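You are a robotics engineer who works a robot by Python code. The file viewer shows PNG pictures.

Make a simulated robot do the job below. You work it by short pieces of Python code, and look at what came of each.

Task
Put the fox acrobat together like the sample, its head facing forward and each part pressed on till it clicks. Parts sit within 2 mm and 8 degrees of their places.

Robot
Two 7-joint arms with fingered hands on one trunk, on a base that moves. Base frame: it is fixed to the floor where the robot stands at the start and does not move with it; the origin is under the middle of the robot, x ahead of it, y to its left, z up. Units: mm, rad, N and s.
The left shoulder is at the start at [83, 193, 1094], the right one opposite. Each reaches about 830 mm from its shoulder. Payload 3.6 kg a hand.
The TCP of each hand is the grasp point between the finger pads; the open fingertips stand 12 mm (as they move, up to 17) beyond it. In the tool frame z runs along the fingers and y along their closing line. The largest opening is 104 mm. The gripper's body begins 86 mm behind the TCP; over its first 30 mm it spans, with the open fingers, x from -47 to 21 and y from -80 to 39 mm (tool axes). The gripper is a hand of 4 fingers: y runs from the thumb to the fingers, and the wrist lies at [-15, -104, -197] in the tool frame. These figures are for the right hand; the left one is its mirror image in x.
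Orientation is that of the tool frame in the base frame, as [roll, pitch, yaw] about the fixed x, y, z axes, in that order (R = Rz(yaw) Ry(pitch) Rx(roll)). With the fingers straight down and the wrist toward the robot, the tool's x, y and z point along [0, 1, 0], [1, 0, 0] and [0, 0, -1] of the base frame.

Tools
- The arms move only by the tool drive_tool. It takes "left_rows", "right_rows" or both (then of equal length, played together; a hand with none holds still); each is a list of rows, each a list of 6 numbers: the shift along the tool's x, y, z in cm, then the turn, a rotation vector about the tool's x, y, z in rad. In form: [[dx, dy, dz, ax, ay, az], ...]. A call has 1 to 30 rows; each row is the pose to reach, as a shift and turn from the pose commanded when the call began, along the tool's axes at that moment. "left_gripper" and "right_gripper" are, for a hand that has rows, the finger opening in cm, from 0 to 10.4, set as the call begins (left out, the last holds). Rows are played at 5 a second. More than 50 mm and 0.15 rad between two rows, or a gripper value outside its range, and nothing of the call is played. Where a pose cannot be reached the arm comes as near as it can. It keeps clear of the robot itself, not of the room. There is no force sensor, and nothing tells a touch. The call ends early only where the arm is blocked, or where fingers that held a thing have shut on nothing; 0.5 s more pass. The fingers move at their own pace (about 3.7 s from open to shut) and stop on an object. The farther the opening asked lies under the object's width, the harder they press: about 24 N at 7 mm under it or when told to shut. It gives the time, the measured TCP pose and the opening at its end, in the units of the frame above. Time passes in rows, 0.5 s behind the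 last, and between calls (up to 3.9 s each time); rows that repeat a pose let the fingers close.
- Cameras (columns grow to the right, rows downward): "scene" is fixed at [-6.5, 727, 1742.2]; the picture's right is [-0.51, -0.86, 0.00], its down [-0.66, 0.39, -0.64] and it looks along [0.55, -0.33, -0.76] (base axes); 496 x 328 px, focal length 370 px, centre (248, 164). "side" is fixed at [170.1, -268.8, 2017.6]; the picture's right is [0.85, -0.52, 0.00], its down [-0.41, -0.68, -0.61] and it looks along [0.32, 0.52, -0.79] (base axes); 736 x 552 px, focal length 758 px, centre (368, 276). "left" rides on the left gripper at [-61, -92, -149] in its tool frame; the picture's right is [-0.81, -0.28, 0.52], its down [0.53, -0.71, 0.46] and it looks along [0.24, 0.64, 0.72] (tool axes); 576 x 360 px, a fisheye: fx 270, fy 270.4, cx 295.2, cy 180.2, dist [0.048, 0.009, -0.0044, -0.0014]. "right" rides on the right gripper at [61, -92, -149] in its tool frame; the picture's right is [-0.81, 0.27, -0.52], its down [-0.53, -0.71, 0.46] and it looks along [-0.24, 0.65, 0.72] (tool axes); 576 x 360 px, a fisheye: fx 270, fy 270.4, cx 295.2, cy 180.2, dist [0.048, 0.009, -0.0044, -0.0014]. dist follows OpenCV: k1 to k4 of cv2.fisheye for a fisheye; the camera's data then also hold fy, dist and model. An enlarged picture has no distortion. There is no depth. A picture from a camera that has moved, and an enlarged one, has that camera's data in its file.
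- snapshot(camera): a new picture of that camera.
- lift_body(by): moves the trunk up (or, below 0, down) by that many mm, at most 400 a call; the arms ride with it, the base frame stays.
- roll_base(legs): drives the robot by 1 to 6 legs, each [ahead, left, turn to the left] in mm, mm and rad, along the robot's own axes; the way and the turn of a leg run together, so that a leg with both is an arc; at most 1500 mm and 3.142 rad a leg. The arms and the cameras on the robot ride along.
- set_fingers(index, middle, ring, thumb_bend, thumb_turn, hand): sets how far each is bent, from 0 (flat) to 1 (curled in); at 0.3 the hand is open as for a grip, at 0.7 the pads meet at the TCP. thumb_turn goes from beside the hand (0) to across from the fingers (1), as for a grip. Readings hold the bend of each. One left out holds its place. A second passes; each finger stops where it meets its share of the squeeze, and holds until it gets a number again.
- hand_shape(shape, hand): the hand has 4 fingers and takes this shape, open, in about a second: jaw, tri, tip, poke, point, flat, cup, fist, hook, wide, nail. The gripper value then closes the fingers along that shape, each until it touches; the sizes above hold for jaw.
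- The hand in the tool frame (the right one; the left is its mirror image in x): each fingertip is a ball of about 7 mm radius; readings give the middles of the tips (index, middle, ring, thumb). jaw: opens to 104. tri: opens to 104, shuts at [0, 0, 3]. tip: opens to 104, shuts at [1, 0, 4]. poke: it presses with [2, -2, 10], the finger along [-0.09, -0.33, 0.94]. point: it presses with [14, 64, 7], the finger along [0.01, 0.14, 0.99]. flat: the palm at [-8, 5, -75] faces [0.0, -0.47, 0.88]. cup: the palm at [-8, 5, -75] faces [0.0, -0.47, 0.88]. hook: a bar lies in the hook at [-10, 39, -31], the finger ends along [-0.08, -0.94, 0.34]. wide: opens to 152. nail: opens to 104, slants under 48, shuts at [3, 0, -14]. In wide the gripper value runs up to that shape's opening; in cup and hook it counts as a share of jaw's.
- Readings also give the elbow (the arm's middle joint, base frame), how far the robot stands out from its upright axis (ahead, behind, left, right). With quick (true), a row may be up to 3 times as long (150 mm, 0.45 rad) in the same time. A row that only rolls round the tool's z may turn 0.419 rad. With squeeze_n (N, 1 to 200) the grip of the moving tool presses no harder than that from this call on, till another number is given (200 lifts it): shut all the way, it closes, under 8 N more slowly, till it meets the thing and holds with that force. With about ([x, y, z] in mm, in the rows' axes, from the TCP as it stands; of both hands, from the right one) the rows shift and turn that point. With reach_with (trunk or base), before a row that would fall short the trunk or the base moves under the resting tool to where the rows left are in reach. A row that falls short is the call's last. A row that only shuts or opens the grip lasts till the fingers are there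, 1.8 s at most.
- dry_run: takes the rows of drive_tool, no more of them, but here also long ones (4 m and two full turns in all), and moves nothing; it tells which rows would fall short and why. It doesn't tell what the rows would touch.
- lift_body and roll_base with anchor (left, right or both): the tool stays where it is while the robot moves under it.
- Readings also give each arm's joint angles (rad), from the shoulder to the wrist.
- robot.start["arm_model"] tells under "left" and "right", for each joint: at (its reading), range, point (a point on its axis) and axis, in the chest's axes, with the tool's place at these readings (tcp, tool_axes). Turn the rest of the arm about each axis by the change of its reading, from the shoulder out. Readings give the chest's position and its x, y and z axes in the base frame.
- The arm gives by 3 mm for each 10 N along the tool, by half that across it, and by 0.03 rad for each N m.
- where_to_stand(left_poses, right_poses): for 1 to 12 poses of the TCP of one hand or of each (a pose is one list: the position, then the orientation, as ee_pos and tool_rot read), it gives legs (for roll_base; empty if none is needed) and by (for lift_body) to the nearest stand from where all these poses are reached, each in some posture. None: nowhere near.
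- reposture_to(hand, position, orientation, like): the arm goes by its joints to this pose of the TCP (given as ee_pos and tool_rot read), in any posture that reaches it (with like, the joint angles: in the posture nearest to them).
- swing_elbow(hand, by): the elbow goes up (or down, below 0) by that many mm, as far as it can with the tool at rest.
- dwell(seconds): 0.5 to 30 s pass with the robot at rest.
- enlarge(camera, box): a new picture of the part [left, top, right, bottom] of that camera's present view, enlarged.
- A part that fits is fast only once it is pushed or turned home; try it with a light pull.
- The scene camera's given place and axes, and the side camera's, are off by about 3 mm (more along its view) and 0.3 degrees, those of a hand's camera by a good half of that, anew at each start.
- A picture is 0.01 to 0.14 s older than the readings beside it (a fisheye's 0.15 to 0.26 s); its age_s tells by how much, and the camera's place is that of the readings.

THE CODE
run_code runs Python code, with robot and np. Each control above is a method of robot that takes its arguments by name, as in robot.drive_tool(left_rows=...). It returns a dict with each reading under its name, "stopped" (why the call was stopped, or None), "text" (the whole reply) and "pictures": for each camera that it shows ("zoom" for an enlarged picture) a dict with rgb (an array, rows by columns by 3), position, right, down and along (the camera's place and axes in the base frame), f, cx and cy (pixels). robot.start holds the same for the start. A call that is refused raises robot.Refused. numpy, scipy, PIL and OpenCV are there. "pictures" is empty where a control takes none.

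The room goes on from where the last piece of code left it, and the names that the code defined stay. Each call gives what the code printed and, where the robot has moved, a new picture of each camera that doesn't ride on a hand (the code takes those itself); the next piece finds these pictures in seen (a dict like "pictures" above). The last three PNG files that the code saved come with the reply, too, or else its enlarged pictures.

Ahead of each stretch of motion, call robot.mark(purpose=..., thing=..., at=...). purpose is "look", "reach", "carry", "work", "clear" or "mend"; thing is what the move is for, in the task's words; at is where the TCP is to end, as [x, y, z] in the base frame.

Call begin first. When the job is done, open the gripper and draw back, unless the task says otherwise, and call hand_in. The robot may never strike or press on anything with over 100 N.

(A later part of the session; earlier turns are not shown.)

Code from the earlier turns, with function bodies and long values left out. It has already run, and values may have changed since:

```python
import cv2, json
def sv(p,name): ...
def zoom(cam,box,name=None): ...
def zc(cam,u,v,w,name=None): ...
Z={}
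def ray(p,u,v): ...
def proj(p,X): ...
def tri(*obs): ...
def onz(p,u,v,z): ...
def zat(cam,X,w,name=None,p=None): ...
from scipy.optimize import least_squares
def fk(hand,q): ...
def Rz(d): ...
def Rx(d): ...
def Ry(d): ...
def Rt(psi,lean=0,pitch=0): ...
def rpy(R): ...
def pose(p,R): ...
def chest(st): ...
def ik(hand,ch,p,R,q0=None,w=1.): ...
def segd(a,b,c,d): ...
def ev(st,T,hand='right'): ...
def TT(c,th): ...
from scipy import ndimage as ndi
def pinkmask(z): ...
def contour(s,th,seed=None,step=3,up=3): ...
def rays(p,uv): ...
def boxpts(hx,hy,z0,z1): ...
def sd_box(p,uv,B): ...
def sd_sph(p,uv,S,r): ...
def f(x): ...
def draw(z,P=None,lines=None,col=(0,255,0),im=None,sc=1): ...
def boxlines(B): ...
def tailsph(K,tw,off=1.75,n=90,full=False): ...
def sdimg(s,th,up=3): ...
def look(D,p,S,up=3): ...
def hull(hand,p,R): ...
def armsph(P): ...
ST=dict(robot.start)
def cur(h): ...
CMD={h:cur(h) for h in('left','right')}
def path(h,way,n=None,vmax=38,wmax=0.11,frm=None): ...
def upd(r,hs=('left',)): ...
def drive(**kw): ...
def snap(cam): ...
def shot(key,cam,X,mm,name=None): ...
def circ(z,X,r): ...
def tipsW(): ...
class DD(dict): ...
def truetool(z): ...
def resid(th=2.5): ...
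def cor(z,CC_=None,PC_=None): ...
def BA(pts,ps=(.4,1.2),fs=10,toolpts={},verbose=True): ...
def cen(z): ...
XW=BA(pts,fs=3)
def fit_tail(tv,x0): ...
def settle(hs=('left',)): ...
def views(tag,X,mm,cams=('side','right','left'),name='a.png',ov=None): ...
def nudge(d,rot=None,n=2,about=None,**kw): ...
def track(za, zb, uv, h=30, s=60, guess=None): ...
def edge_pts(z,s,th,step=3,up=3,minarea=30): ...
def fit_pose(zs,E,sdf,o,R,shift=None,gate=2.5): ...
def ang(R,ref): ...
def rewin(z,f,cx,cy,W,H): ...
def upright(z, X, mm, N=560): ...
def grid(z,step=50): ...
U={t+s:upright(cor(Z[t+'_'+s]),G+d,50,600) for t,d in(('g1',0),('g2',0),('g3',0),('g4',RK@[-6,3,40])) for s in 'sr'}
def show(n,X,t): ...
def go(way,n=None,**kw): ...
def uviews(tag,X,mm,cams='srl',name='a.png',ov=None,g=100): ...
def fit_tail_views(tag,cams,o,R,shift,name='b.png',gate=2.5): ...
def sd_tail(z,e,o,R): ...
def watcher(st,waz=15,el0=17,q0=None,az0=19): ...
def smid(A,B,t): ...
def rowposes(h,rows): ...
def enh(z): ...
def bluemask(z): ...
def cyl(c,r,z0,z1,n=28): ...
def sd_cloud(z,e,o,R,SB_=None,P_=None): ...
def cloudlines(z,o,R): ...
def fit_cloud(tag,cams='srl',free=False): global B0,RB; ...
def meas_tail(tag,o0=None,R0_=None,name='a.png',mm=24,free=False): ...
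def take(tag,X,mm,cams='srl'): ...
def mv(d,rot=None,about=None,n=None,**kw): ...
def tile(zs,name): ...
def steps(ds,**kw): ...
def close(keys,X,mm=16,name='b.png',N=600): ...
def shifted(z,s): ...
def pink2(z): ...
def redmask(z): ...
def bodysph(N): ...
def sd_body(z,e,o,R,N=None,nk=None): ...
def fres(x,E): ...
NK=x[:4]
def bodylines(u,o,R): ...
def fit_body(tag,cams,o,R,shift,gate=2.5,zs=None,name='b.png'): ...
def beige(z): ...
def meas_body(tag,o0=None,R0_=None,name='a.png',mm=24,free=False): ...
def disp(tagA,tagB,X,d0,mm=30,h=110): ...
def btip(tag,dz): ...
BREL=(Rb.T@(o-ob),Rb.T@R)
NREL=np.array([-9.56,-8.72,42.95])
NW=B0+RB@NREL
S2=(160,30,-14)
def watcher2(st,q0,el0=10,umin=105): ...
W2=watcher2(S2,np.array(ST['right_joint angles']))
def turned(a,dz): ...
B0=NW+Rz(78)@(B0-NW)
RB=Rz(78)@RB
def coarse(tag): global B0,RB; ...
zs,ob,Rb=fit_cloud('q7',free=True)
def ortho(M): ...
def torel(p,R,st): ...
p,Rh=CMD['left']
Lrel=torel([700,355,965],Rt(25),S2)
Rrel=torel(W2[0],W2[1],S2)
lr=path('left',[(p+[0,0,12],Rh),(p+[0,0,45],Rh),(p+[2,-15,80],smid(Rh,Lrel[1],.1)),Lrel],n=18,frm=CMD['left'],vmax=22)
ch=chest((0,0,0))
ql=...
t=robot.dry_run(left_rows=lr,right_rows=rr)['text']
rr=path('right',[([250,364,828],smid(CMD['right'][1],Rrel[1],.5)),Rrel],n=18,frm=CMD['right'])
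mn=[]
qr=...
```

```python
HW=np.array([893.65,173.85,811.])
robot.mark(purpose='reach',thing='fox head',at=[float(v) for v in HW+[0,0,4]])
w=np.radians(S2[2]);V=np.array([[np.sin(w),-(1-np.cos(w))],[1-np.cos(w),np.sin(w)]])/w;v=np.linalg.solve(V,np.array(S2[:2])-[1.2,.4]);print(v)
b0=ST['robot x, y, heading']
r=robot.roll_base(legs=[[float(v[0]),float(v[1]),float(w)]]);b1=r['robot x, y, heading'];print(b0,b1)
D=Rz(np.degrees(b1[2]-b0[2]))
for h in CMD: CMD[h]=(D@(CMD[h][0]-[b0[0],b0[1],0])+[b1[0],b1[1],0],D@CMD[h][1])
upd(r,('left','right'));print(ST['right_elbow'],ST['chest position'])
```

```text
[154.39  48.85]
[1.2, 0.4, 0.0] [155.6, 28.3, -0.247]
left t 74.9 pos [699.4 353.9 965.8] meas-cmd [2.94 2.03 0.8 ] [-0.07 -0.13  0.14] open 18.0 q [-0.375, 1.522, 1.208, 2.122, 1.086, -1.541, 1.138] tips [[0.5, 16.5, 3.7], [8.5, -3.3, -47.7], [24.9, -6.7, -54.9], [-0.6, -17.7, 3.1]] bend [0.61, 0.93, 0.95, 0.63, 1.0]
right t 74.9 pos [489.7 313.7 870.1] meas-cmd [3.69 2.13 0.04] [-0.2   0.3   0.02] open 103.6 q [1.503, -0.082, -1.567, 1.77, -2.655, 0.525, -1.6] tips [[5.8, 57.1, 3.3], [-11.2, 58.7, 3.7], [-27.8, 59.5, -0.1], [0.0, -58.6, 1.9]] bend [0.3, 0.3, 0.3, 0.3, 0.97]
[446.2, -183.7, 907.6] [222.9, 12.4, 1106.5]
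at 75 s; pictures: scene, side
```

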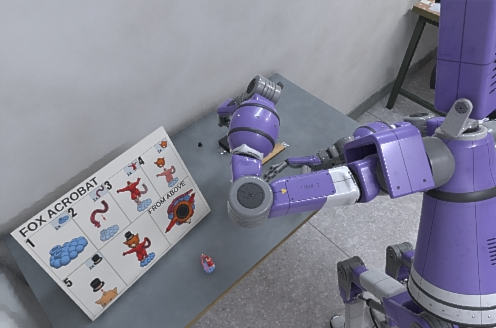

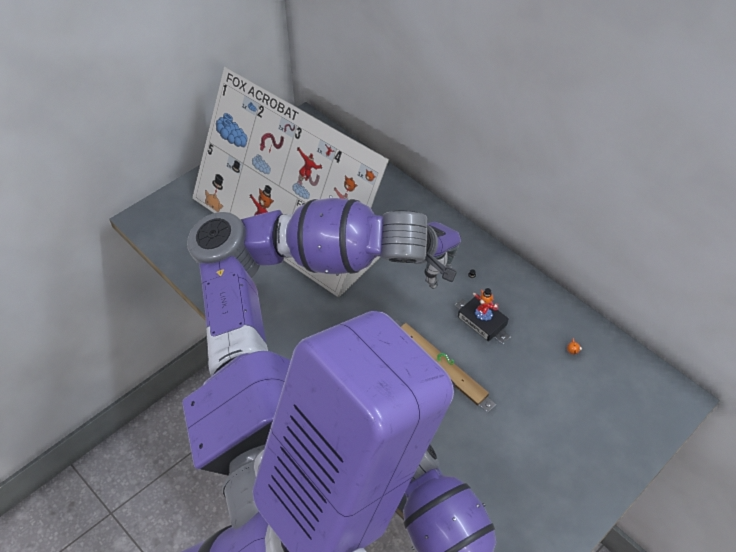

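```python
for h in CMD: CMD[h]=cur(h)
def orange(z):
    im=cv2.GaussianBlur(z['rgb'].astype(np.float32),(0,0),0.7);r,g,b=im[...,0],im[...,1],im[...,2]
    return np.minimum((g-b)*2.2,r-b).astype(np.float32)
# head frame: x back, y left (as the figure's), z up; origin = centre of the ball
def headparts(P):
    t=np.linspace(0,1,10)[:,None];e=np.array([0,P[3],P[4],P[5]])+t*(np.array([0,P[6],P[7],.45])-[0,P[3],P[4],P[5]])
    return np.vstack([e,e*[1,-1,1,1]]),np.vstack([cyl([0,0],P[8],9,P[9]-.6),cyl([0,0],P[8]-.5,P[9],P[9])])
def sd_ell(z,e,o,R,ax):
    c,d=rays(z,e);c=(R.T@(c-o))/ax;d=(d@R)/ax;d/=np.linalg.norm(d,axis=1)[:,None]
    return (np.linalg.norm(np.cross(c,d),axis=1)-1)*np.mean(ax)
def sd_head(z,e,o,R,P=None):
    P=HP if P is None else P;S,C=headparts(P)
    return np.minimum(np.minimum(sd_ell(z,e,o,R,P[:3]),sd_sph(z,e,S[:,:3]@R.T+o,S[:,3])),sd_box(z,e,C@R.T+o))
RH=Rz(150.9)
zs=[cor(Z['head_'+k]) for k in('s','c','l','r','l2')];E=[edge_pts(z,orange(z),45,step=2) for z in zs]
def fres(x,E): return [sd_head(z,e,HW+x[:3]+s[0]*z['right']+s[1]*z['down'],RH,x[3:13]) for z,e,s in zip(zs,E,x[13:].reshape(-1,2))]
x=np.r_[0,0,-1,11.3,12,11,9,5,3,15.3,9.3,2,14,np.zeros(10)]
for g,fs in((3,.3),(.6,.15),(.3,.08)):
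    E2=[e[np.abs(r)<g] for e,r in zip(E,fres(x,E))]
    s=least_squares(lambda x:np.r_[np.concatenate(fres(x,E2)),x[13:]*1.,x[6]-9,np.tile(x[11]-2,5),np.tile(HW[2]+x[2]+x[12]-XW['headpeg'][2],5)],x,loss='soft_l1',f_scale=fs,max_nfev=25);x=s.x
HW=HW+x[:3];HP=x[3:13];print(HW,HP,x[13:],np.std(s.fun));print([RH.T@(XW[k]-HW) for k in('headpeg','ear1','ear2')])
def headlines(u,o,R):
    S,C=headparts(HP);d=R.T@(o-u['position'])/HP[:3];d/=np.linalg.norm(d);a=np.cross(d,[.1,.2,1]);a/=np.linalg.norm(a);b=np.cross(d,a);t=np.linspace(0,2*np.pi,60)[:,None]
    return [((a*np.cos(t)+b*np.sin(t))*HP[:3])@R.T+o,C[-28:]@R.T+o,circ(u,R@S[9,:3]+o,.45),circ(u,R@S[19,:3]+o,.45)]
tile([dict(rgb=draw(u,None,headlines(u,HW,RH))) for u in [upright(z,HW,42,450) for z in(zs[0],zs[1],zs[3],zs[4])]],'a.png')
uviews('sm',[786,316,865],100,cams='l',g=0,name='b.png');uviews('ht',[839,417,806],30,cams='ls',name='c.png')
```

```text
[893.71 173.53 810.32] [11.31 11.33 10.78  8.98  3.89  3.32 15.77  8.9   2.05 13.84] [-0.18  0.13  0.01 -0.1   0.03 -0.08 -0.01 -0.22 -0.11  0.05] 0.12707874049482837
[array([ 0.21, -0.36, 13.84]), array([  0.17, -15.72,   8.97]), array([ 0.16, 15.49,  9.07])]
at 75 s; pictures: a.png, b.png, c.png
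```

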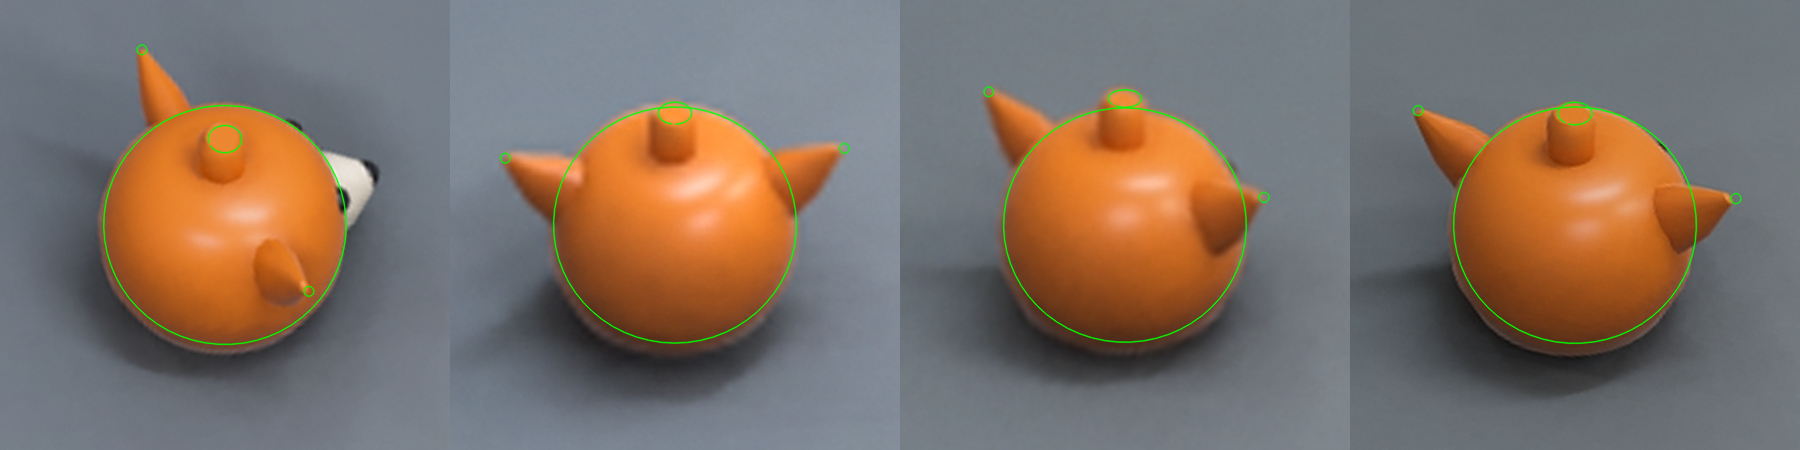

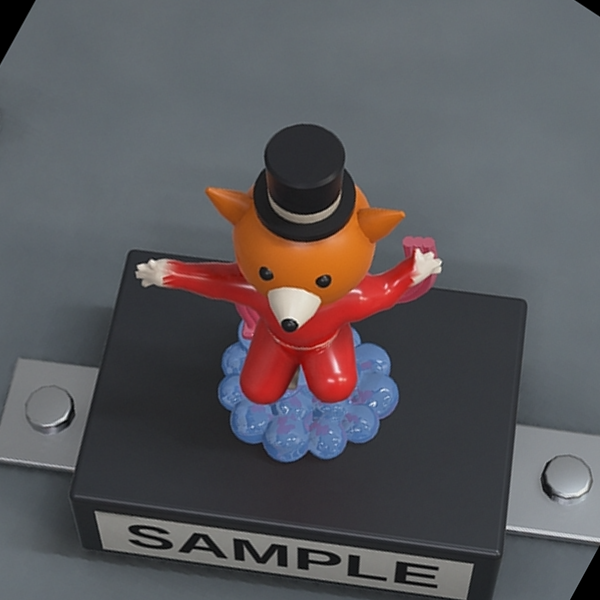

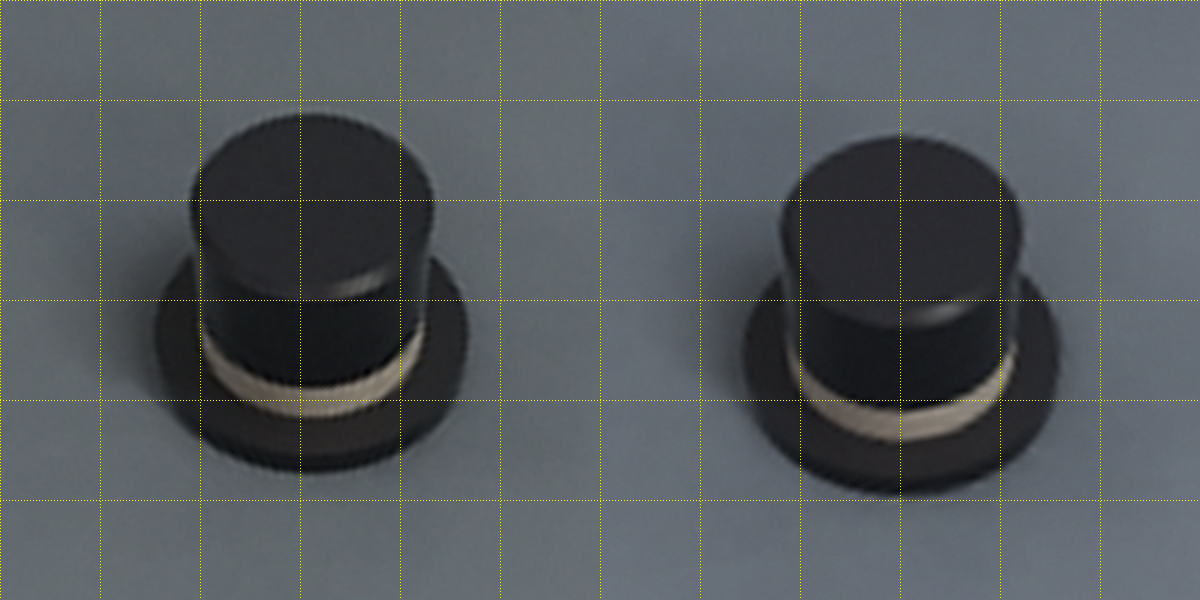

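```python
def orange(z):
    im=cv2.GaussianBlur(z['rgb'].astype(np.float32),(0,0),0.7);r,g,b=im[...,0],im[...,1],im[...,2]
    core=((g-b>18)&(r-g>35)).astype(np.uint8);core=cv2.morphologyEx(core,cv2.MORPH_OPEN,np.ones((3,3)));near=ndi.distance_transform_edt(1-core)<1.6*z['f']/max(180,(z.get('D') or 0) or np.linalg.norm(z['position']-XO))
    return np.where(near&~((g-b<6)&(r-g>55)),r-b,-20).astype(np.float32)
XO=HW.copy()
zs=[cor(Z['head_'+k]) for k in('s','c','l','r','l2')];E=[edge_pts(z,orange(z),10,step=2) for z in zs]
x=np.r_[0,0,-.5,11.7,11.7,11.2,HP[3],HP[4]+.5,HP[5],HP[6],HP[7]+.5,2,14.3,np.zeros(10)]
for g,fs in((1.5,.3),(.6,.15),(.3,.08)):
    E2=[e[np.abs(r)<g] for e,r in zip(E,fres(x,E))]
    s=least_squares(lambda x:np.r_[np.concatenate(fres(x,E2)),x[13:]*1.,x[6]-9,np.tile(x[11]-2.1,5),np.tile(HW[2]+x[2]+x[12]-XW['headpeg'][2],5)],x,loss='soft_l1',f_scale=fs,max_nfev=25);x=s.x
HW=HW+x[:3];HP=x[3:13];print(HW,HP,x[13:],np.std(s.fun));print([RH.T@(XW[k]-HW) for k in('headpeg','ear1','ear2')])
tile([dict(rgb=draw(u,None,headlines(u,HW,RH))) for u in [upright(z,HW,42,450) for z in(zs[0],zs[1],zs[3],zs[4])]],'b.png')
RHG=Rt(23,0,-2);PINH=np.array([-.4,-1.5,4.]);GH=HW-RHG@PINH
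p,Rh=CMD['left'];way=[([800,235,950],smid(Rh,RHG,.5)),(GH+[-8,3,75],RHG),(GH+[0,0,30],RHG)]
t=robot.dry_run(left_rows=path('left',way+[(GH,RHG)],frm=CMD['left']))['text'];print(t);assert 'every row' in t
go(way,n=15,left_gripper=3.8);settle()
uviews('k1',HW+[0,0,12],75,cams='sl',g=0,ov=lambda u:draw(u,None,headlines(u,HW,RH)+[circ(u,t,7) for t in tipsW()[[0,3]]]))
```

```text
[893.92 173.72 809.38] [11.69 11.71 11.96  8.93  4.45  3.94 16.03  9.86  2.16 14.79] [-0.19  0.    0.12 -0.16  0.07 -0.24  0.1  -0.27 -0.07  0.06] 0.1127579236024267
[array([ 0.3 , -0.09, 14.77]), array([  0.26, -15.45,   9.91]), array([ 0.25, 15.75, 10.01])]
every row is in reach
left fingertips at the last pose, as now bent (base frame): [[911.0, 181.0, 810.0], [886.0, 181.0, 861.0], [877.0, 194.0, 869.0], [879.0, 167.0, 810.0]]
left t 78.3 pos [894.6 174.7 844.3] meas-cmd [-0.41  0.08  0.87] [0.11 0.19 0.1 ] open 34.7 q [-0.85, 2.407, 1.129, 1.333, 1.049, -1.1, 1.475] tips [[0.0, 25.6, 3.8], [9.1, -4.7, -46.1], [24.9, -6.7, -54.9], [0.3, -27.0, 2.8]] bend [0.55, 0.93, 0.95, 0.56, 1.0]
left t 78.8 pos [894.6 174.5 844.2] meas-cmd [-0.41 -0.12  0.77] [0.05 0.17 0.1 ] open 34.7 q [-0.85, 2.407, 1.127, 1.333, 1.049, -1.1, 1.475] tips [[0.0, 25.6, 3.8], [9.1, -4.7, -46.1], [24.9, -6.7, -54.9], [0.3, -27.0, 2.8]] bend [0.55, 0.93, 0.95, 0.56, 1.0]
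at 79 s; pictures: scene, side, b.png, a.png
```

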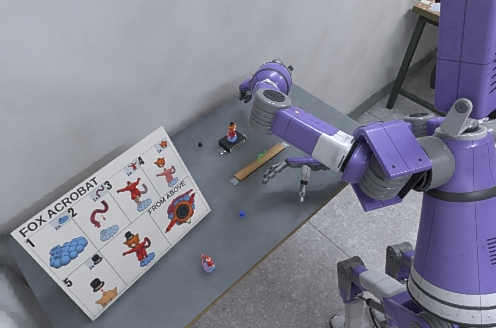

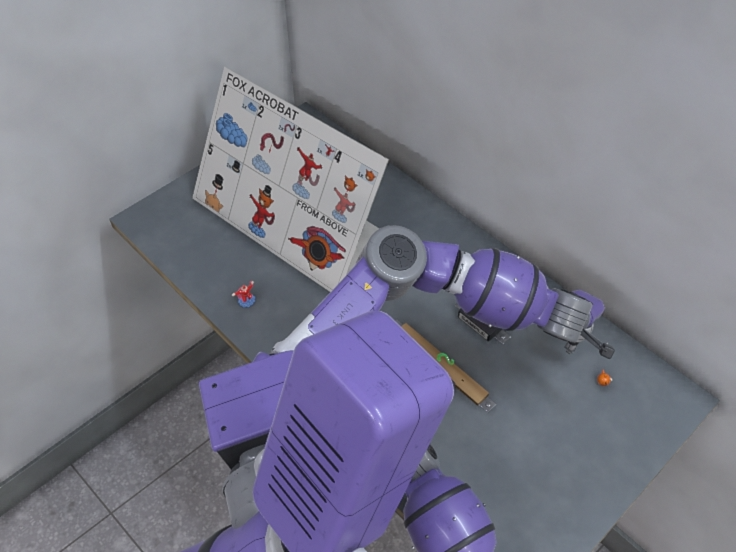

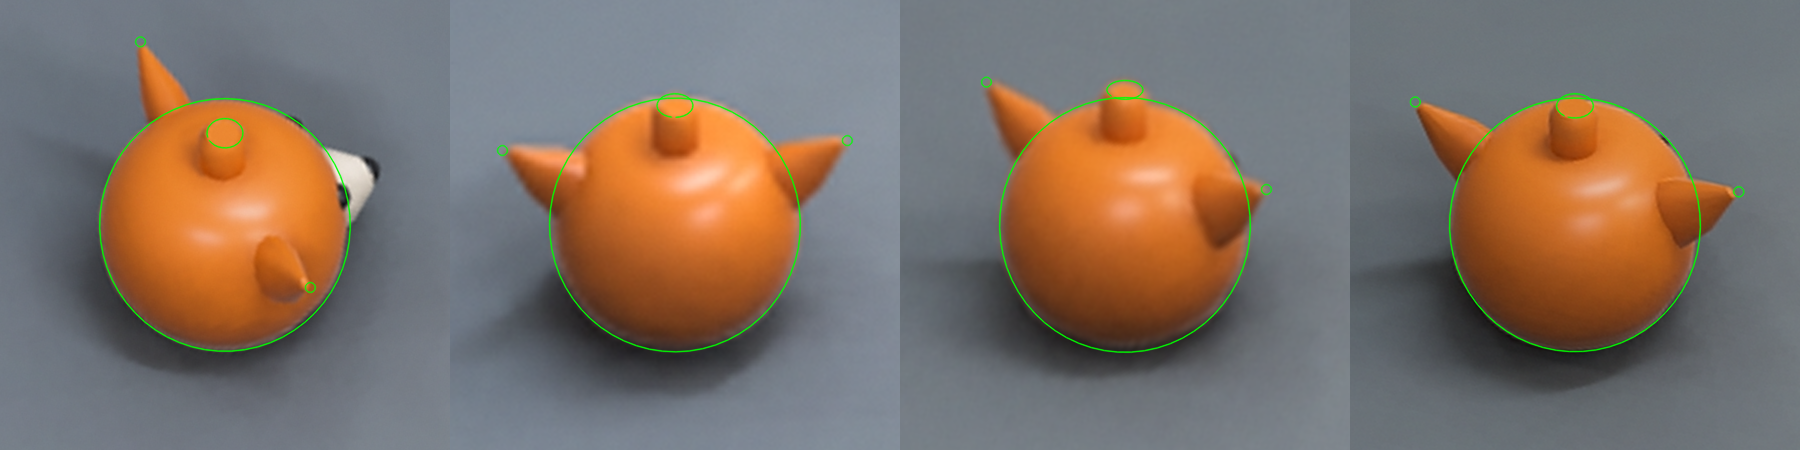

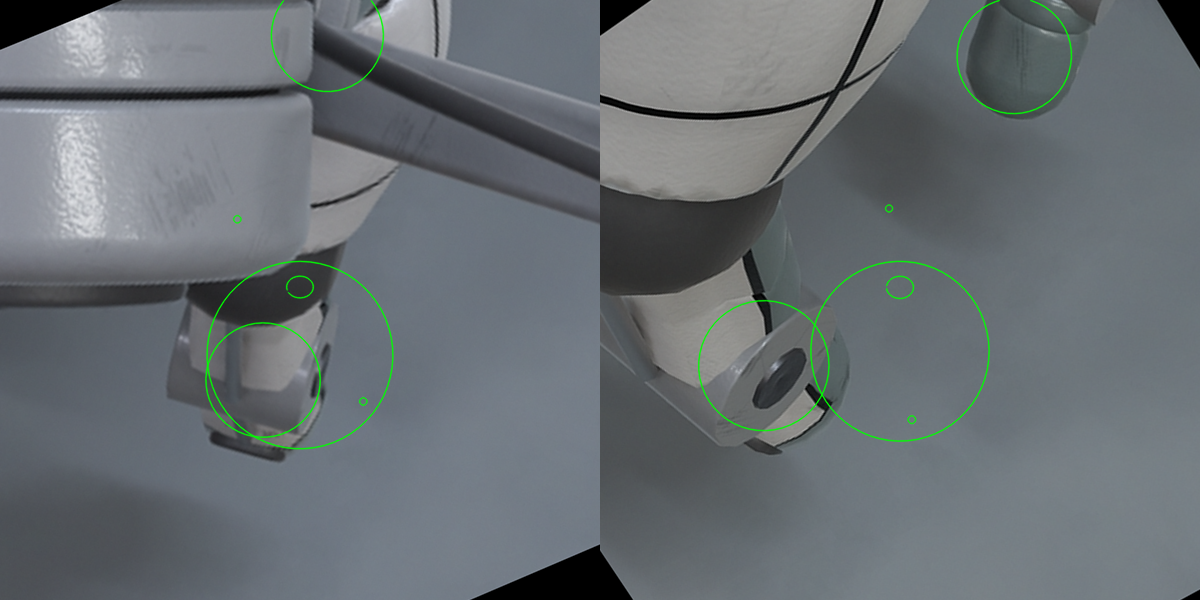

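```python
Sn=cor(snap('side'));H2=onz(Sn,605,379,HW[2]);print(H2)
uviews('k2',H2,50,cams='slc')
tile([snap('left'),snap('right')],'b.png')
uviews('r1',NW-[0,0,22],70,cams='src',g=0,name='c.png')
```

```text
[898.94  93.91 809.38]
at 79 s; pictures: a.png, b.png, c.png
```

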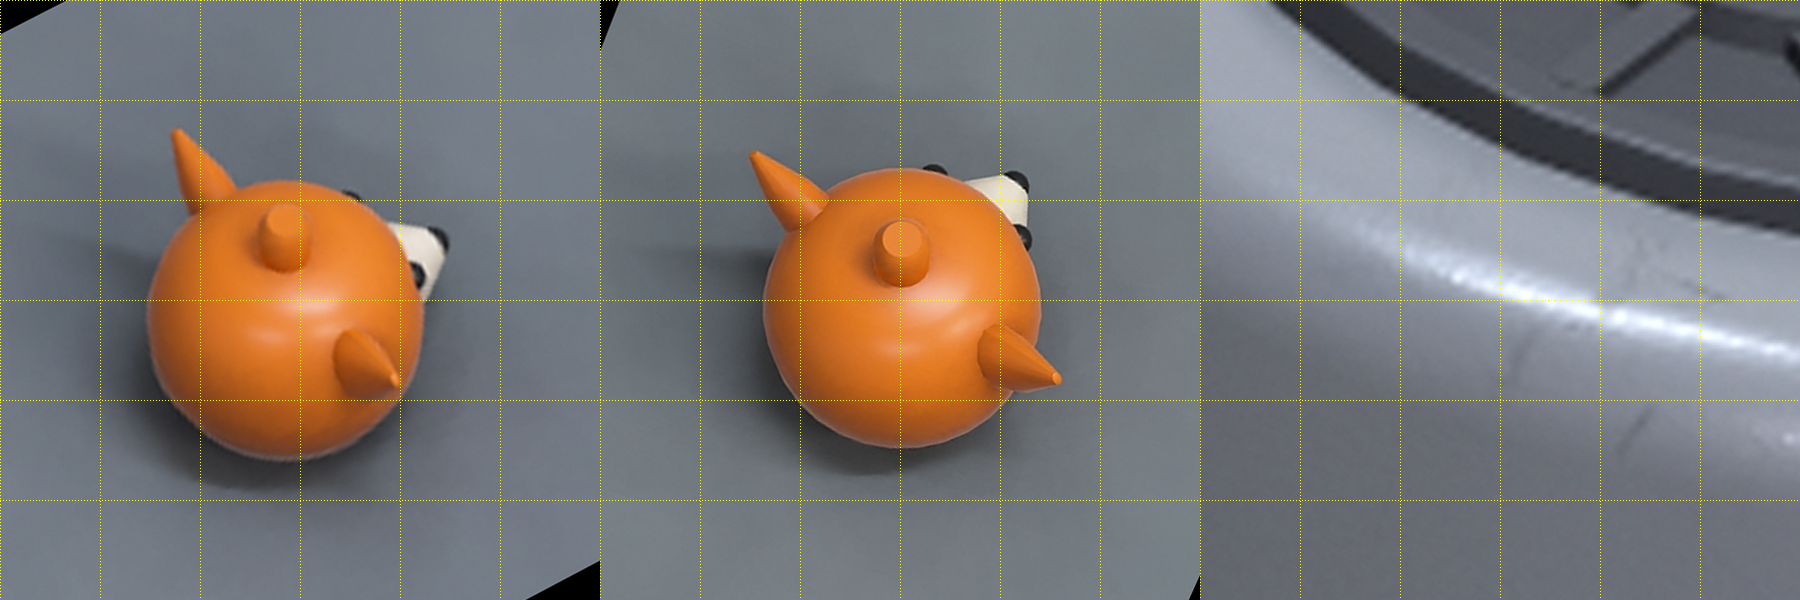

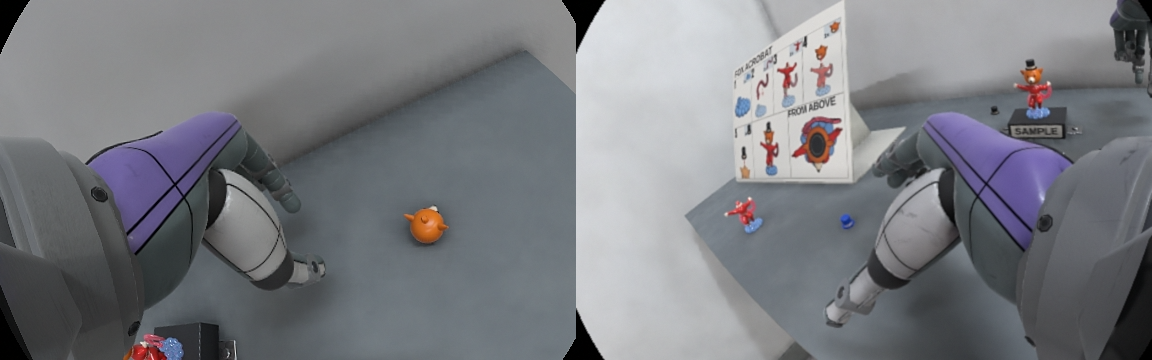

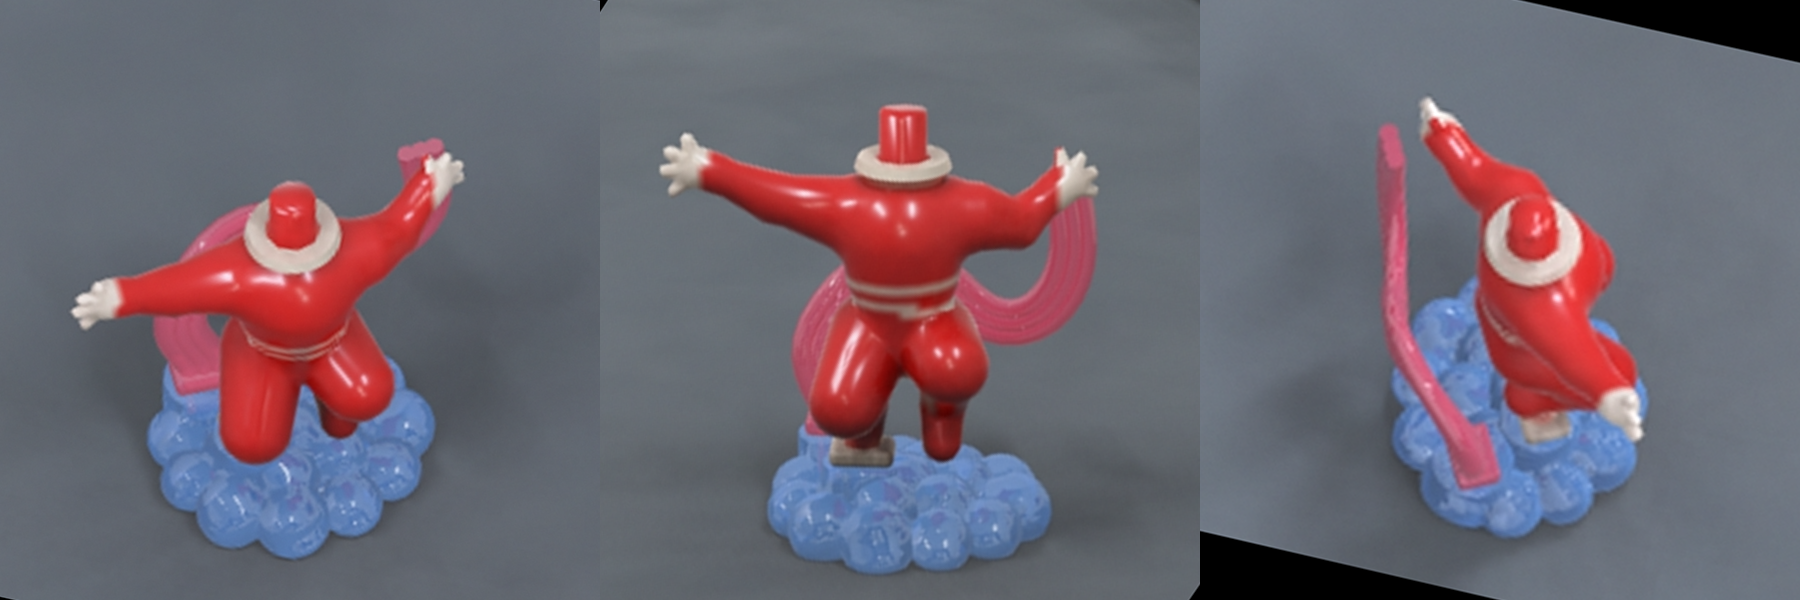

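```python
XO=H2.copy();zs=[cor(Z['k2_'+c]) for c in 'sl'];E=[edge_pts(z,orange(z),10,step=2) for z in zs]
def fr(x,E): return [sd_head(z,e,H2+[x[2*i],x[2*i+1],0],Rz(x[4])@RH) for i,(z,e) in enumerate(zip(zs,E))]
x=np.zeros(5)
for g in(4,.8,.3):
    E2=[e[np.abs(r)<g] for e,r in zip(E,fr(x,E))];x=least_squares(lambda x:np.concatenate(fr(x,E2)),x,loss='soft_l1',f_scale=g/4).x
print(x,[len(e) for e in E2]);Hs=H2+[x[0],x[1],0];Hl=H2+[x[2],x[3],0];print(Hs,Hl);RH2=Rz(x[4])@RH
p,Rh=CMD['left'];print('cam reported vs from cmd',Z['k2_l']['position']-(p+Rh@[-61.5,-91.5,-149.5]))
for psi,lean in((23,0),(18,0),(18,6),(14,6)):
    Rg=Rt(psi,lean,-2);Gh=Hs-Rg@PINH
    print(psi,lean,robot.dry_run(left_rows=path('left',[(Gh+[0,0,30],Rg),(Gh,Rg)],frm=CMD['left']))['text'].split('\n')[0],ik('left',(np.array(ST['chest position']),np.array(ST['chest axes']).T),Gh,Rg,ST['left_joint angles'],3.)[:3])
```

```text
[-2.42  0.11 -0.68 -0.34  1.25] [268, 264]
[896.52  94.02 809.38] [898.26  93.57 809.38]
cam reported vs from cmd [ 0.74 -1.64  0.45]
23 0 left hand would fall short: row 4, 5 (row 4: joint 2 at its end (1 is at the shoulder); short by 7.0 mm and 0.0 rad; another posture of the arm reaches the last pose; with reach_with the robot looks for a place from which the rows are in reach) (array([-1.14,  2.57,  1.53,  1.22,  0.81, -1.27,  1.46]), np.float64(2.5061733180708727), np.float64(4.440892098500626e-16))
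18 0 every row is in reach (array([-1.  ,  2.57,  1.28,  1.23,  0.96, -1.12,  1.47]), np.float64(0.20221085803016955), np.float64(1.7763568394002505e-15))
18 6 every row is in reach (array([-0.94,  2.52,  1.16,  1.3 ,  1.  , -0.98,  1.57]), np.float64(0.10335769273835216), np.float64(0.045605114115489176))
14 6 every row is in reach (array([-0.93,  2.5 ,  1.14,  1.3 ,  1.01, -0.92,  1.51]), np.float64(0.09329142859520494), np.float64(0.06122699335138204))
at 79 s; pictures: scene, side
```

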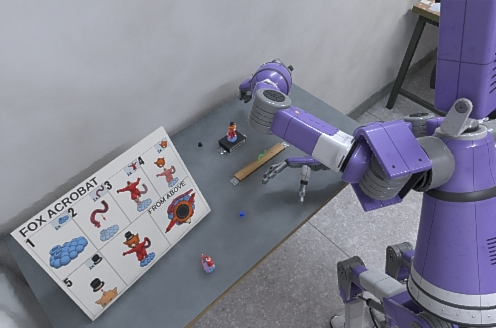

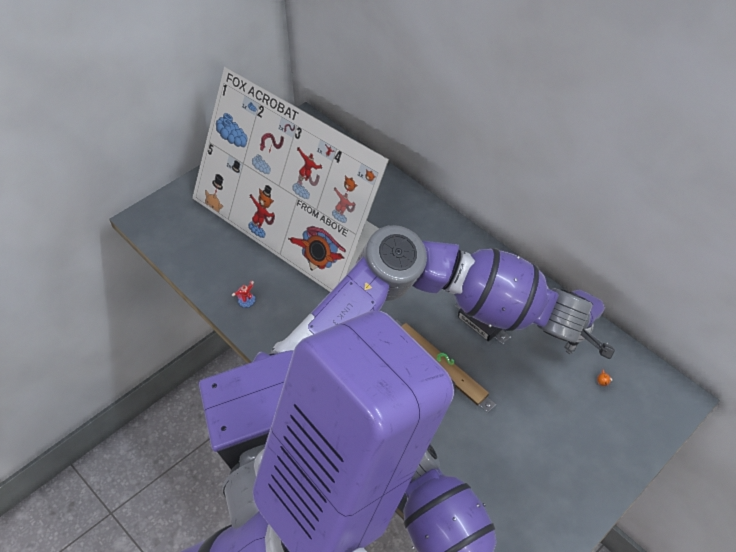

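```python
HW2=np.array([897.5,94.2,809.4]);RHG=Rt(19,6,-2);GH=HW2-RHG@PINH+[0,0,.8]
robot.mark(purpose='reach',thing='fox head',at=[float(v) for v in GH])
go([(GH+[0,18,32],RHG),(GH+[0,2,24],RHG),(GH,RHG)],n=10);settle()
uviews('k3',HW2+[0,0,3],66,cams='sl',g=100,ov=lambda u:draw(u,None,[circ(u,t,7) for t in tipsW()[[0,3]]]))
```

```text
left t 81.1 pos [898.6  94.4 814.6] meas-cmd [ 0.08 -1.01  0.41] [-0.1   0.06  0.01] open 34.7 q [-0.927, 2.531, 1.138, 1.288, 1.009, -0.983, 1.593] tips [[0.0, 25.6, 3.8], [9.1, -4.7, -46.1], [24.9, -6.7, -54.9], [0.3, -27.0, 2.8]] bend [0.55, 0.93, 0.95, 0.56, 1.0]
left t 81.6 pos [898.6  94.4 814.3] meas-cmd [ 0.08 -1.01  0.11] [-0.1   0.06  0.01] open 34.7 q [-0.927, 2.531, 1.138, 1.288, 1.009, -0.983, 1.593] tips [[0.0, 25.6, 3.8], [9.1, -4.7, -46.1], [24.9, -6.7, -54.9], [0.3, -27.0, 2.8]] bend [0.55, 0.93, 0.95, 0.56, 1.0]
at 82 s; pictures: scene, side, a.png
```

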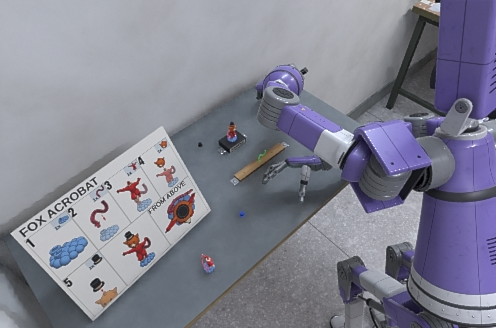

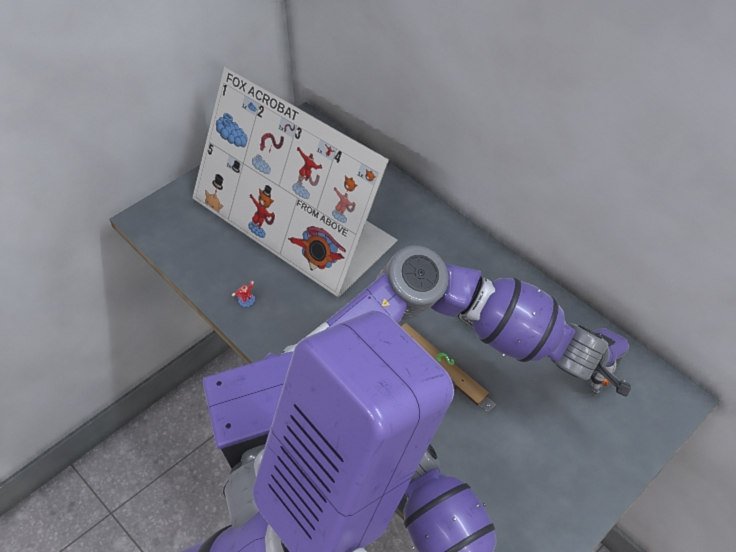

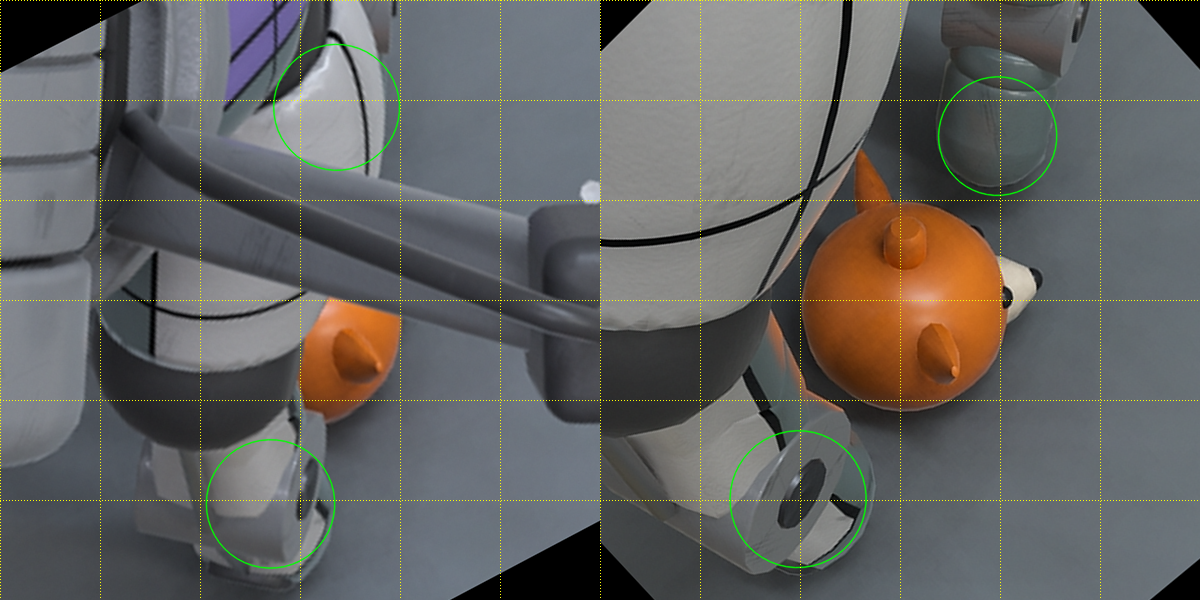

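```python
drive(left_rows=[[0,.05,0,0,0,0]],left_gripper=0,squeeze_n=7.5);upd(robot.dwell(seconds=0.8))
uviews('k4',HW2+[0,0,3],66,cams='sl',g=100)
```

```text
left t 83.1 pos [898.6  94.4 814.4] meas-cmd [-0.39 -1.18  0.2 ] [-0.1   0.06  0.01] open 16.0 q [-0.927, 2.531, 1.138, 1.288, 1.009, -0.983, 1.593] tips [[-1.0, 14.0, 4.3], [9.3, -3.3, -53.3], [24.5, -6.8, -60.5], [0.7, -19.0, 3.1]] bend [0.64, 0.97, 0.99, 0.62, 1.0]
left t 83.9 pos [898.6  94.4 814.4] meas-cmd [-0.39 -1.18  0.2 ] [-0.26  0.    0.01] open 16.0 q [-0.927, 2.531, 1.138, 1.288, 1.009, -0.983, 1.593] tips [[-1.0, 14.0, 4.3], [8.7, -2.8, -58.3], [24.9, -5.4, -65.3], [0.7, -19.0, 3.1]] bend [0.64, 1.0, 1.0, 0.62, 1.0]
at 84 s; pictures: scene, side, a.png
```

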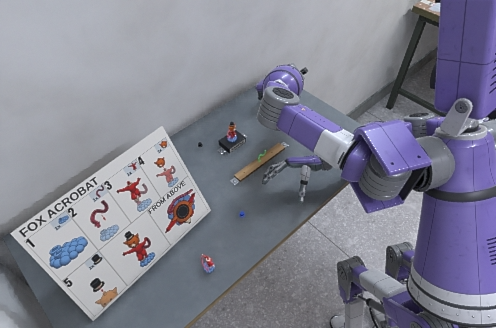

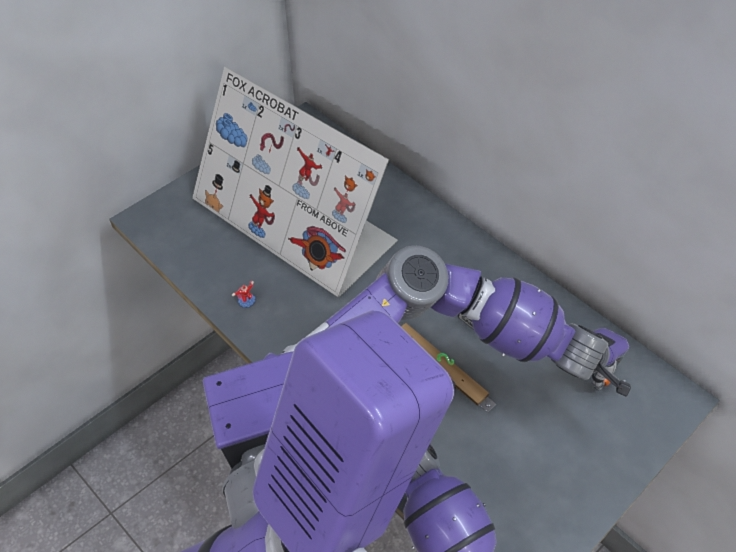

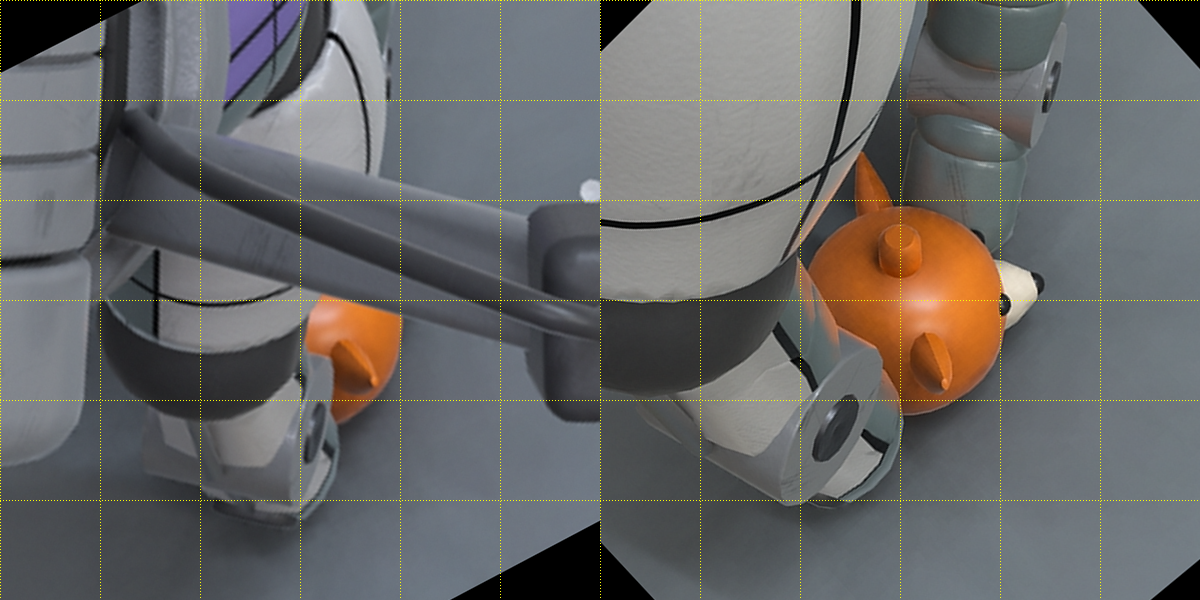

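```python
NOSE=np.array([-15.6,0,-1.5])
HL={'peg':np.array([0,0,14.77]),'earL':np.array([0,-15.6,9.95]),'earR':np.array([0,15.6,9.95]),'nose':NOSE}
# calibrate landmarks on the untouched head (k2)
for k,a,b in(('peg',(286,221),(302,239)),('earL',(177,132),(154,155)),('earR',(395,382),(457,378)),('nose',(438,239),(417,184))):
    X,r=tri((U['k2s'],*a),(dict(U['k2l'],position=U['k2l']['position']-(Hl-Hs)),*b));print(k,RH2.T@(X-Hs),RH2.T@(onz(U['k2l'],*b,809.38+HL[k][2])-Hl))
def fit_head(zs,lms,o,R,shift,wl=3.):
    global XO
    XO=o.copy();E=[edge_pts(z,orange(z),10,step=2) for z in zs]
    def un(x): return o+x[:3],cv2.Rodrigues(x[3:6]/15)[0]@R,x[6:].reshape(-1,2)
    def res(x,E):
        a,M,sh=un(x);return [sd_head(z,e,a+s[0]*z['right']+s[1]*z['down'],M) for z,e,s in zip(zs,E,sh)]
    def lm(x):
        a,M,sh=un(x);r=[]
        for i,u,k,px in lms:
            X=a+M@HL[k]+sh[i][0]*zs[i]['right']+sh[i][1]*zs[i]['down'];r+=list((proj(u,X)-px)*np.linalg.norm(X-u['position'])/u['f'])
        return np.array(r)
    x=np.zeros(6+2*len(zs))
    for g,fsc in((4,.5),(.8,.15),(.3,.08)):
        E2=[e[np.abs(r)<g] for e,r in zip(E,res(x,E))]
        s=least_squares(lambda x:np.r_[np.concatenate(res(x,E2)),np.tile(x[6:]/np.repeat(shift,2)*.1,4),np.tile(lm(x),10),.02*x[:3]],x,loss='soft_l1',f_scale=fsc,max_nfev=30);x=s.x
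    print('head rms',np.std(s.fun).round(3),[len(e) for e in E2],'sh',x[6:],'lm',lm(x));return un(x)
u=U['k4l']
o,R,sh=fit_head([cor(Z['k4_l'])],[(0,u,'peg',(299,240)),(0,u,'earL',(262,155)),(0,u,'earR',(344,384)),(0,u,'nose',(437,283))],HW2,RH2,[.002]);print(o-HW2,ang(R,RH2))
p,Rh=CMD['left'];HH=(np.array([-.3,-2.2,4.6]),Rh.T@R);print(Rh.T@(o-p))
B0,RB=ob,Rz(np.degrees(np.arctan2(Rb[1,0],Rb[0,0])))
zsR,ob,Rb=fit_cloud('r1','src');B0,RB=ob,Rb;print(ang(RB,np.eye(3)))
obd,Rbd=fit_body('r1','',B0+RB@BREL[0],RB@BREL[1],[.002]*3,1.5,zsR,None);print(RB.T@(obd-B0),BREL[0],ang(Rbd,RB),RB.T@(obd+Rbd@NK[:3]-B0))
NW=B0+RB@NREL;print(NW)
UN=[upright(z,NW-[0,0,3],20,600) for z in zsR];tile([grid(u) for u in UN],'a.png')
```

```text
peg [-0.06 -0.09 14.65] [-0.   -0.06 14.77]
earL [  0.27 -15.19  10.06] [  0.26 -15.23   9.95]
earR [-0.19 15.29  9.39] [-0.1  15.4   9.95]
nose [-15.43   0.17  -1.01] [-15.51   0.05  -1.5 ]
head rms 0.166 [134] sh [-0. -0.] lm [ 0.02 -0.31 -0.01 -0.52 -0.03  0.04 -0.04 -0.11]
[ 0.89  0.15 -0.21] [-1.74  2.92 -2.62]
[-0.44 -1.15  5.05]
cloud [414.88 604.21 806.87] moved [-0.14 -0.84 -0.  ] [ 0.    0.   -0.06] rms 0.088 [147, 82, 94] sh [-0.    0.    0.98 -2.32  1.02 -0.78]
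[-0.    0.   87.83]
fit rms 0.146 [199, 180, 73] shifts [-0. -0.  0.  0.  0. -0.]
[-9.2  -3.96  1.92] [-9.37 -3.97  2.07] [-2.95 -0.05  0.84] [-9.32 -8.56 42.77]
[423.24 594.33 849.82]
at 84 s; pictures: a.png
```

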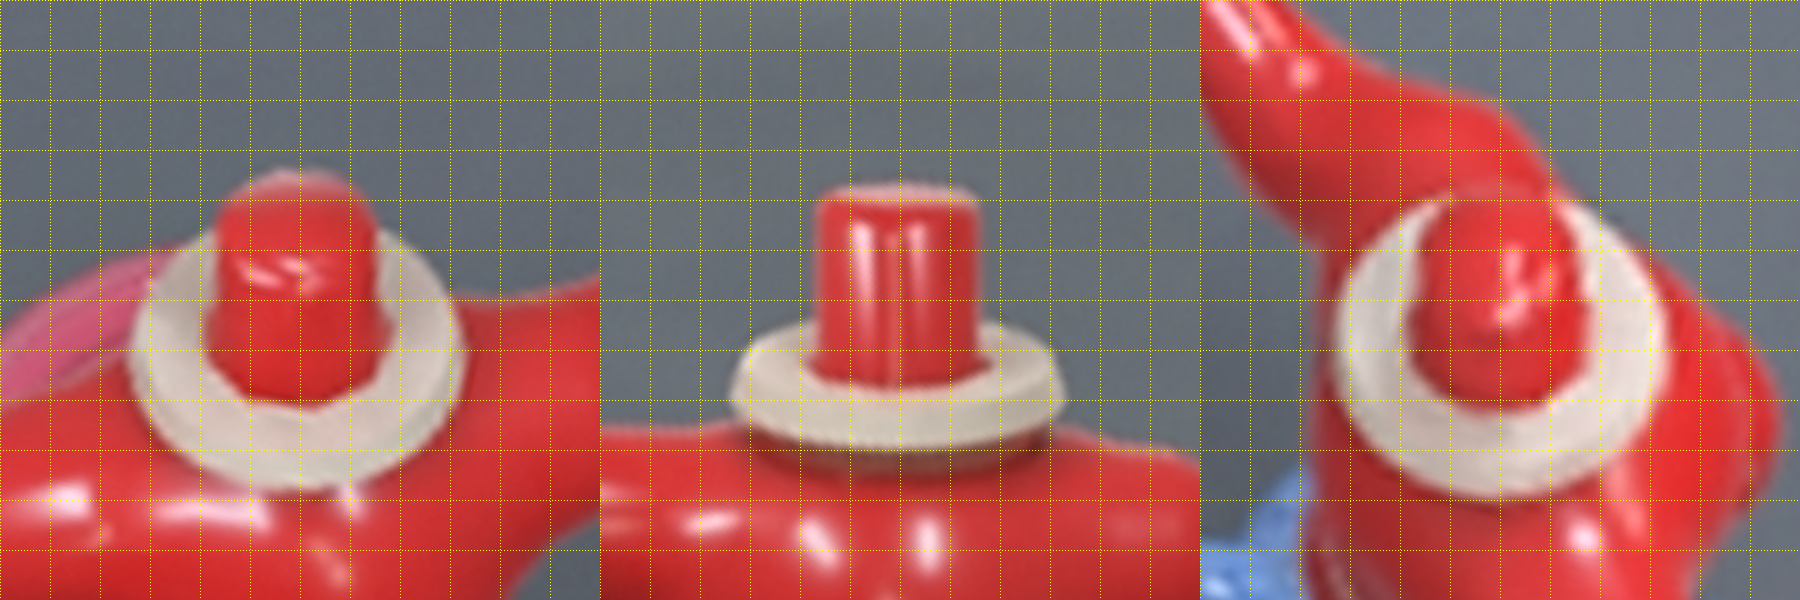

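```python
X,r=tri((UN[0],297,236),(UN[1],298,206),(UN[2],298,258));NREL=RB.T@(X-B0);NW=X;print(NREL,r)
HL={'peg':np.array([0,0,14.75]),'earL':np.array([0.1,-15.25,9.9]),'earR':np.array([0,15.35,9.9]),'nose':np.array([-15.5,0,-1.3])}
o,R,sh=fit_head([cor(Z['k4_l'])],[(0,u,'peg',(299,240)),(0,u,'earL',(262,154)),(0,u,'earR',(344,384)),(0,u,'nose',(437,283))],HW2,RH2,[.002]) if (u:=U['k4l']) else 0
p,Rh=CMD['left'];HH=(np.array([-.3,-2.,4.8]),Rh.T@R)
RHP=Rz(.5)@RB@HH[1].T;HV=NW+[0,0,24]-RHP@HH[0];print(HV,RHP)
way=[(p+[0,0,14],Rh),(p+[-25,25,90],Rh),([740,270,972],smid(Rh,RHP,.3)),([560,460,965],smid(Rh,RHP,.75)),(HV+[12,-12,32],RHP),(HV,RHP)]
rows=path('left',way,n=29,frm=CMD['left']);t=robot.dry_run(left_rows=rows)['text'];print(t)
def armclear(rows):
    ch=(np.array(ST['chest position']),np.array(ST['chest axes']).T);ql=ST['left_joint angles'];Pr=fk('right',ST['right_joint angles'])[2]@ch[1].T+ch[0];mn=[]
    B,rb=map(np.concatenate,zip(hull('right',*CMD['right']),armsph(Pr)))
    for pl,Rl in rowposes('left',rows)[::2]:
        ql,el,ml,Pl=ik('left',ch,pl,Rl,ql,3.);A,ra=map(np.concatenate,zip(hull('left',pl,Rl),armsph(Pl)));mn.append((np.linalg.norm(A[:,None]-B[None],axis=2)-ra[:,None]-rb).min())
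    print(np.round(mn));return min(mn)
assert 'every row' in t and armclear(rows)>25
robot.mark(purpose='carry',thing='fox head',at=[float(v) for v in HV-[0,0,20]])
drive(left_rows=rows);settle()
uviews('n1',NW+[0,0,8],66,g=100)
```

```text
[-9.44 -8.65 43.23] [array([0.  , 0.04, 0.03]), array([-0.01, -0.01, -0.04]), array([ 0.  , -0.03,  0.01])]
head rms 0.128 [137] sh [ 0. -0.] lm [ 0.05 -0.2  -0.01 -0.15 -0.07  0.04 -0.12 -0.22]
[425.27 593.57 878.79] [[ 0.67  0.74 -0.09]
 [ 0.74 -0.67 -0.05]
 [-0.09 -0.03 -1.  ]]
every row is in reach
left fingertips at the last pose, as now bent (base frame): [[435.0, 583.0, 874.0], [434.0, 605.0, 935.0], [444.0, 619.0, 941.0], [411.0, 606.0, 876.0]]
[43. 48. 60. 71. 87. 90. 90. 76. 90. 90. 90. 90. 90. 90. 90.]
left t 90.0 pos [426.8 593.1 878.5] meas-cmd [ 1.53 -0.47 -0.29] [ 0.07  0.12 -0.01] open 15.9 q [-0.625, 0.829, 1.553, 1.405, 1.908, -1.733, -1.276] tips [[0.3, 15.7, 5.4], [9.1, -2.0, -57.3], [24.1, -3.4, -66.0], [-0.4, -16.7, 3.0]] bend [0.62, 1.0, 1.0, 0.62, 1.0]
left t 90.5 pos [426.9 593.1 878.7] meas-cmd [ 1.63 -0.47 -0.09] [ 0.19  0.09 -0.02] open 15.6 q [-0.625, 0.829, 1.553, 1.405, 1.908, -1.733, -1.274] tips [[0.3, 15.7, 5.4], [9.1, -2.0, -57.3], [24.1, -3.4, -66.0], [0.0, -17.3, 2.3]] bend [0.62, 1.0, 1.0, 0.62, 1.0]
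at 91 s; pictures: scene, side, a.png
```

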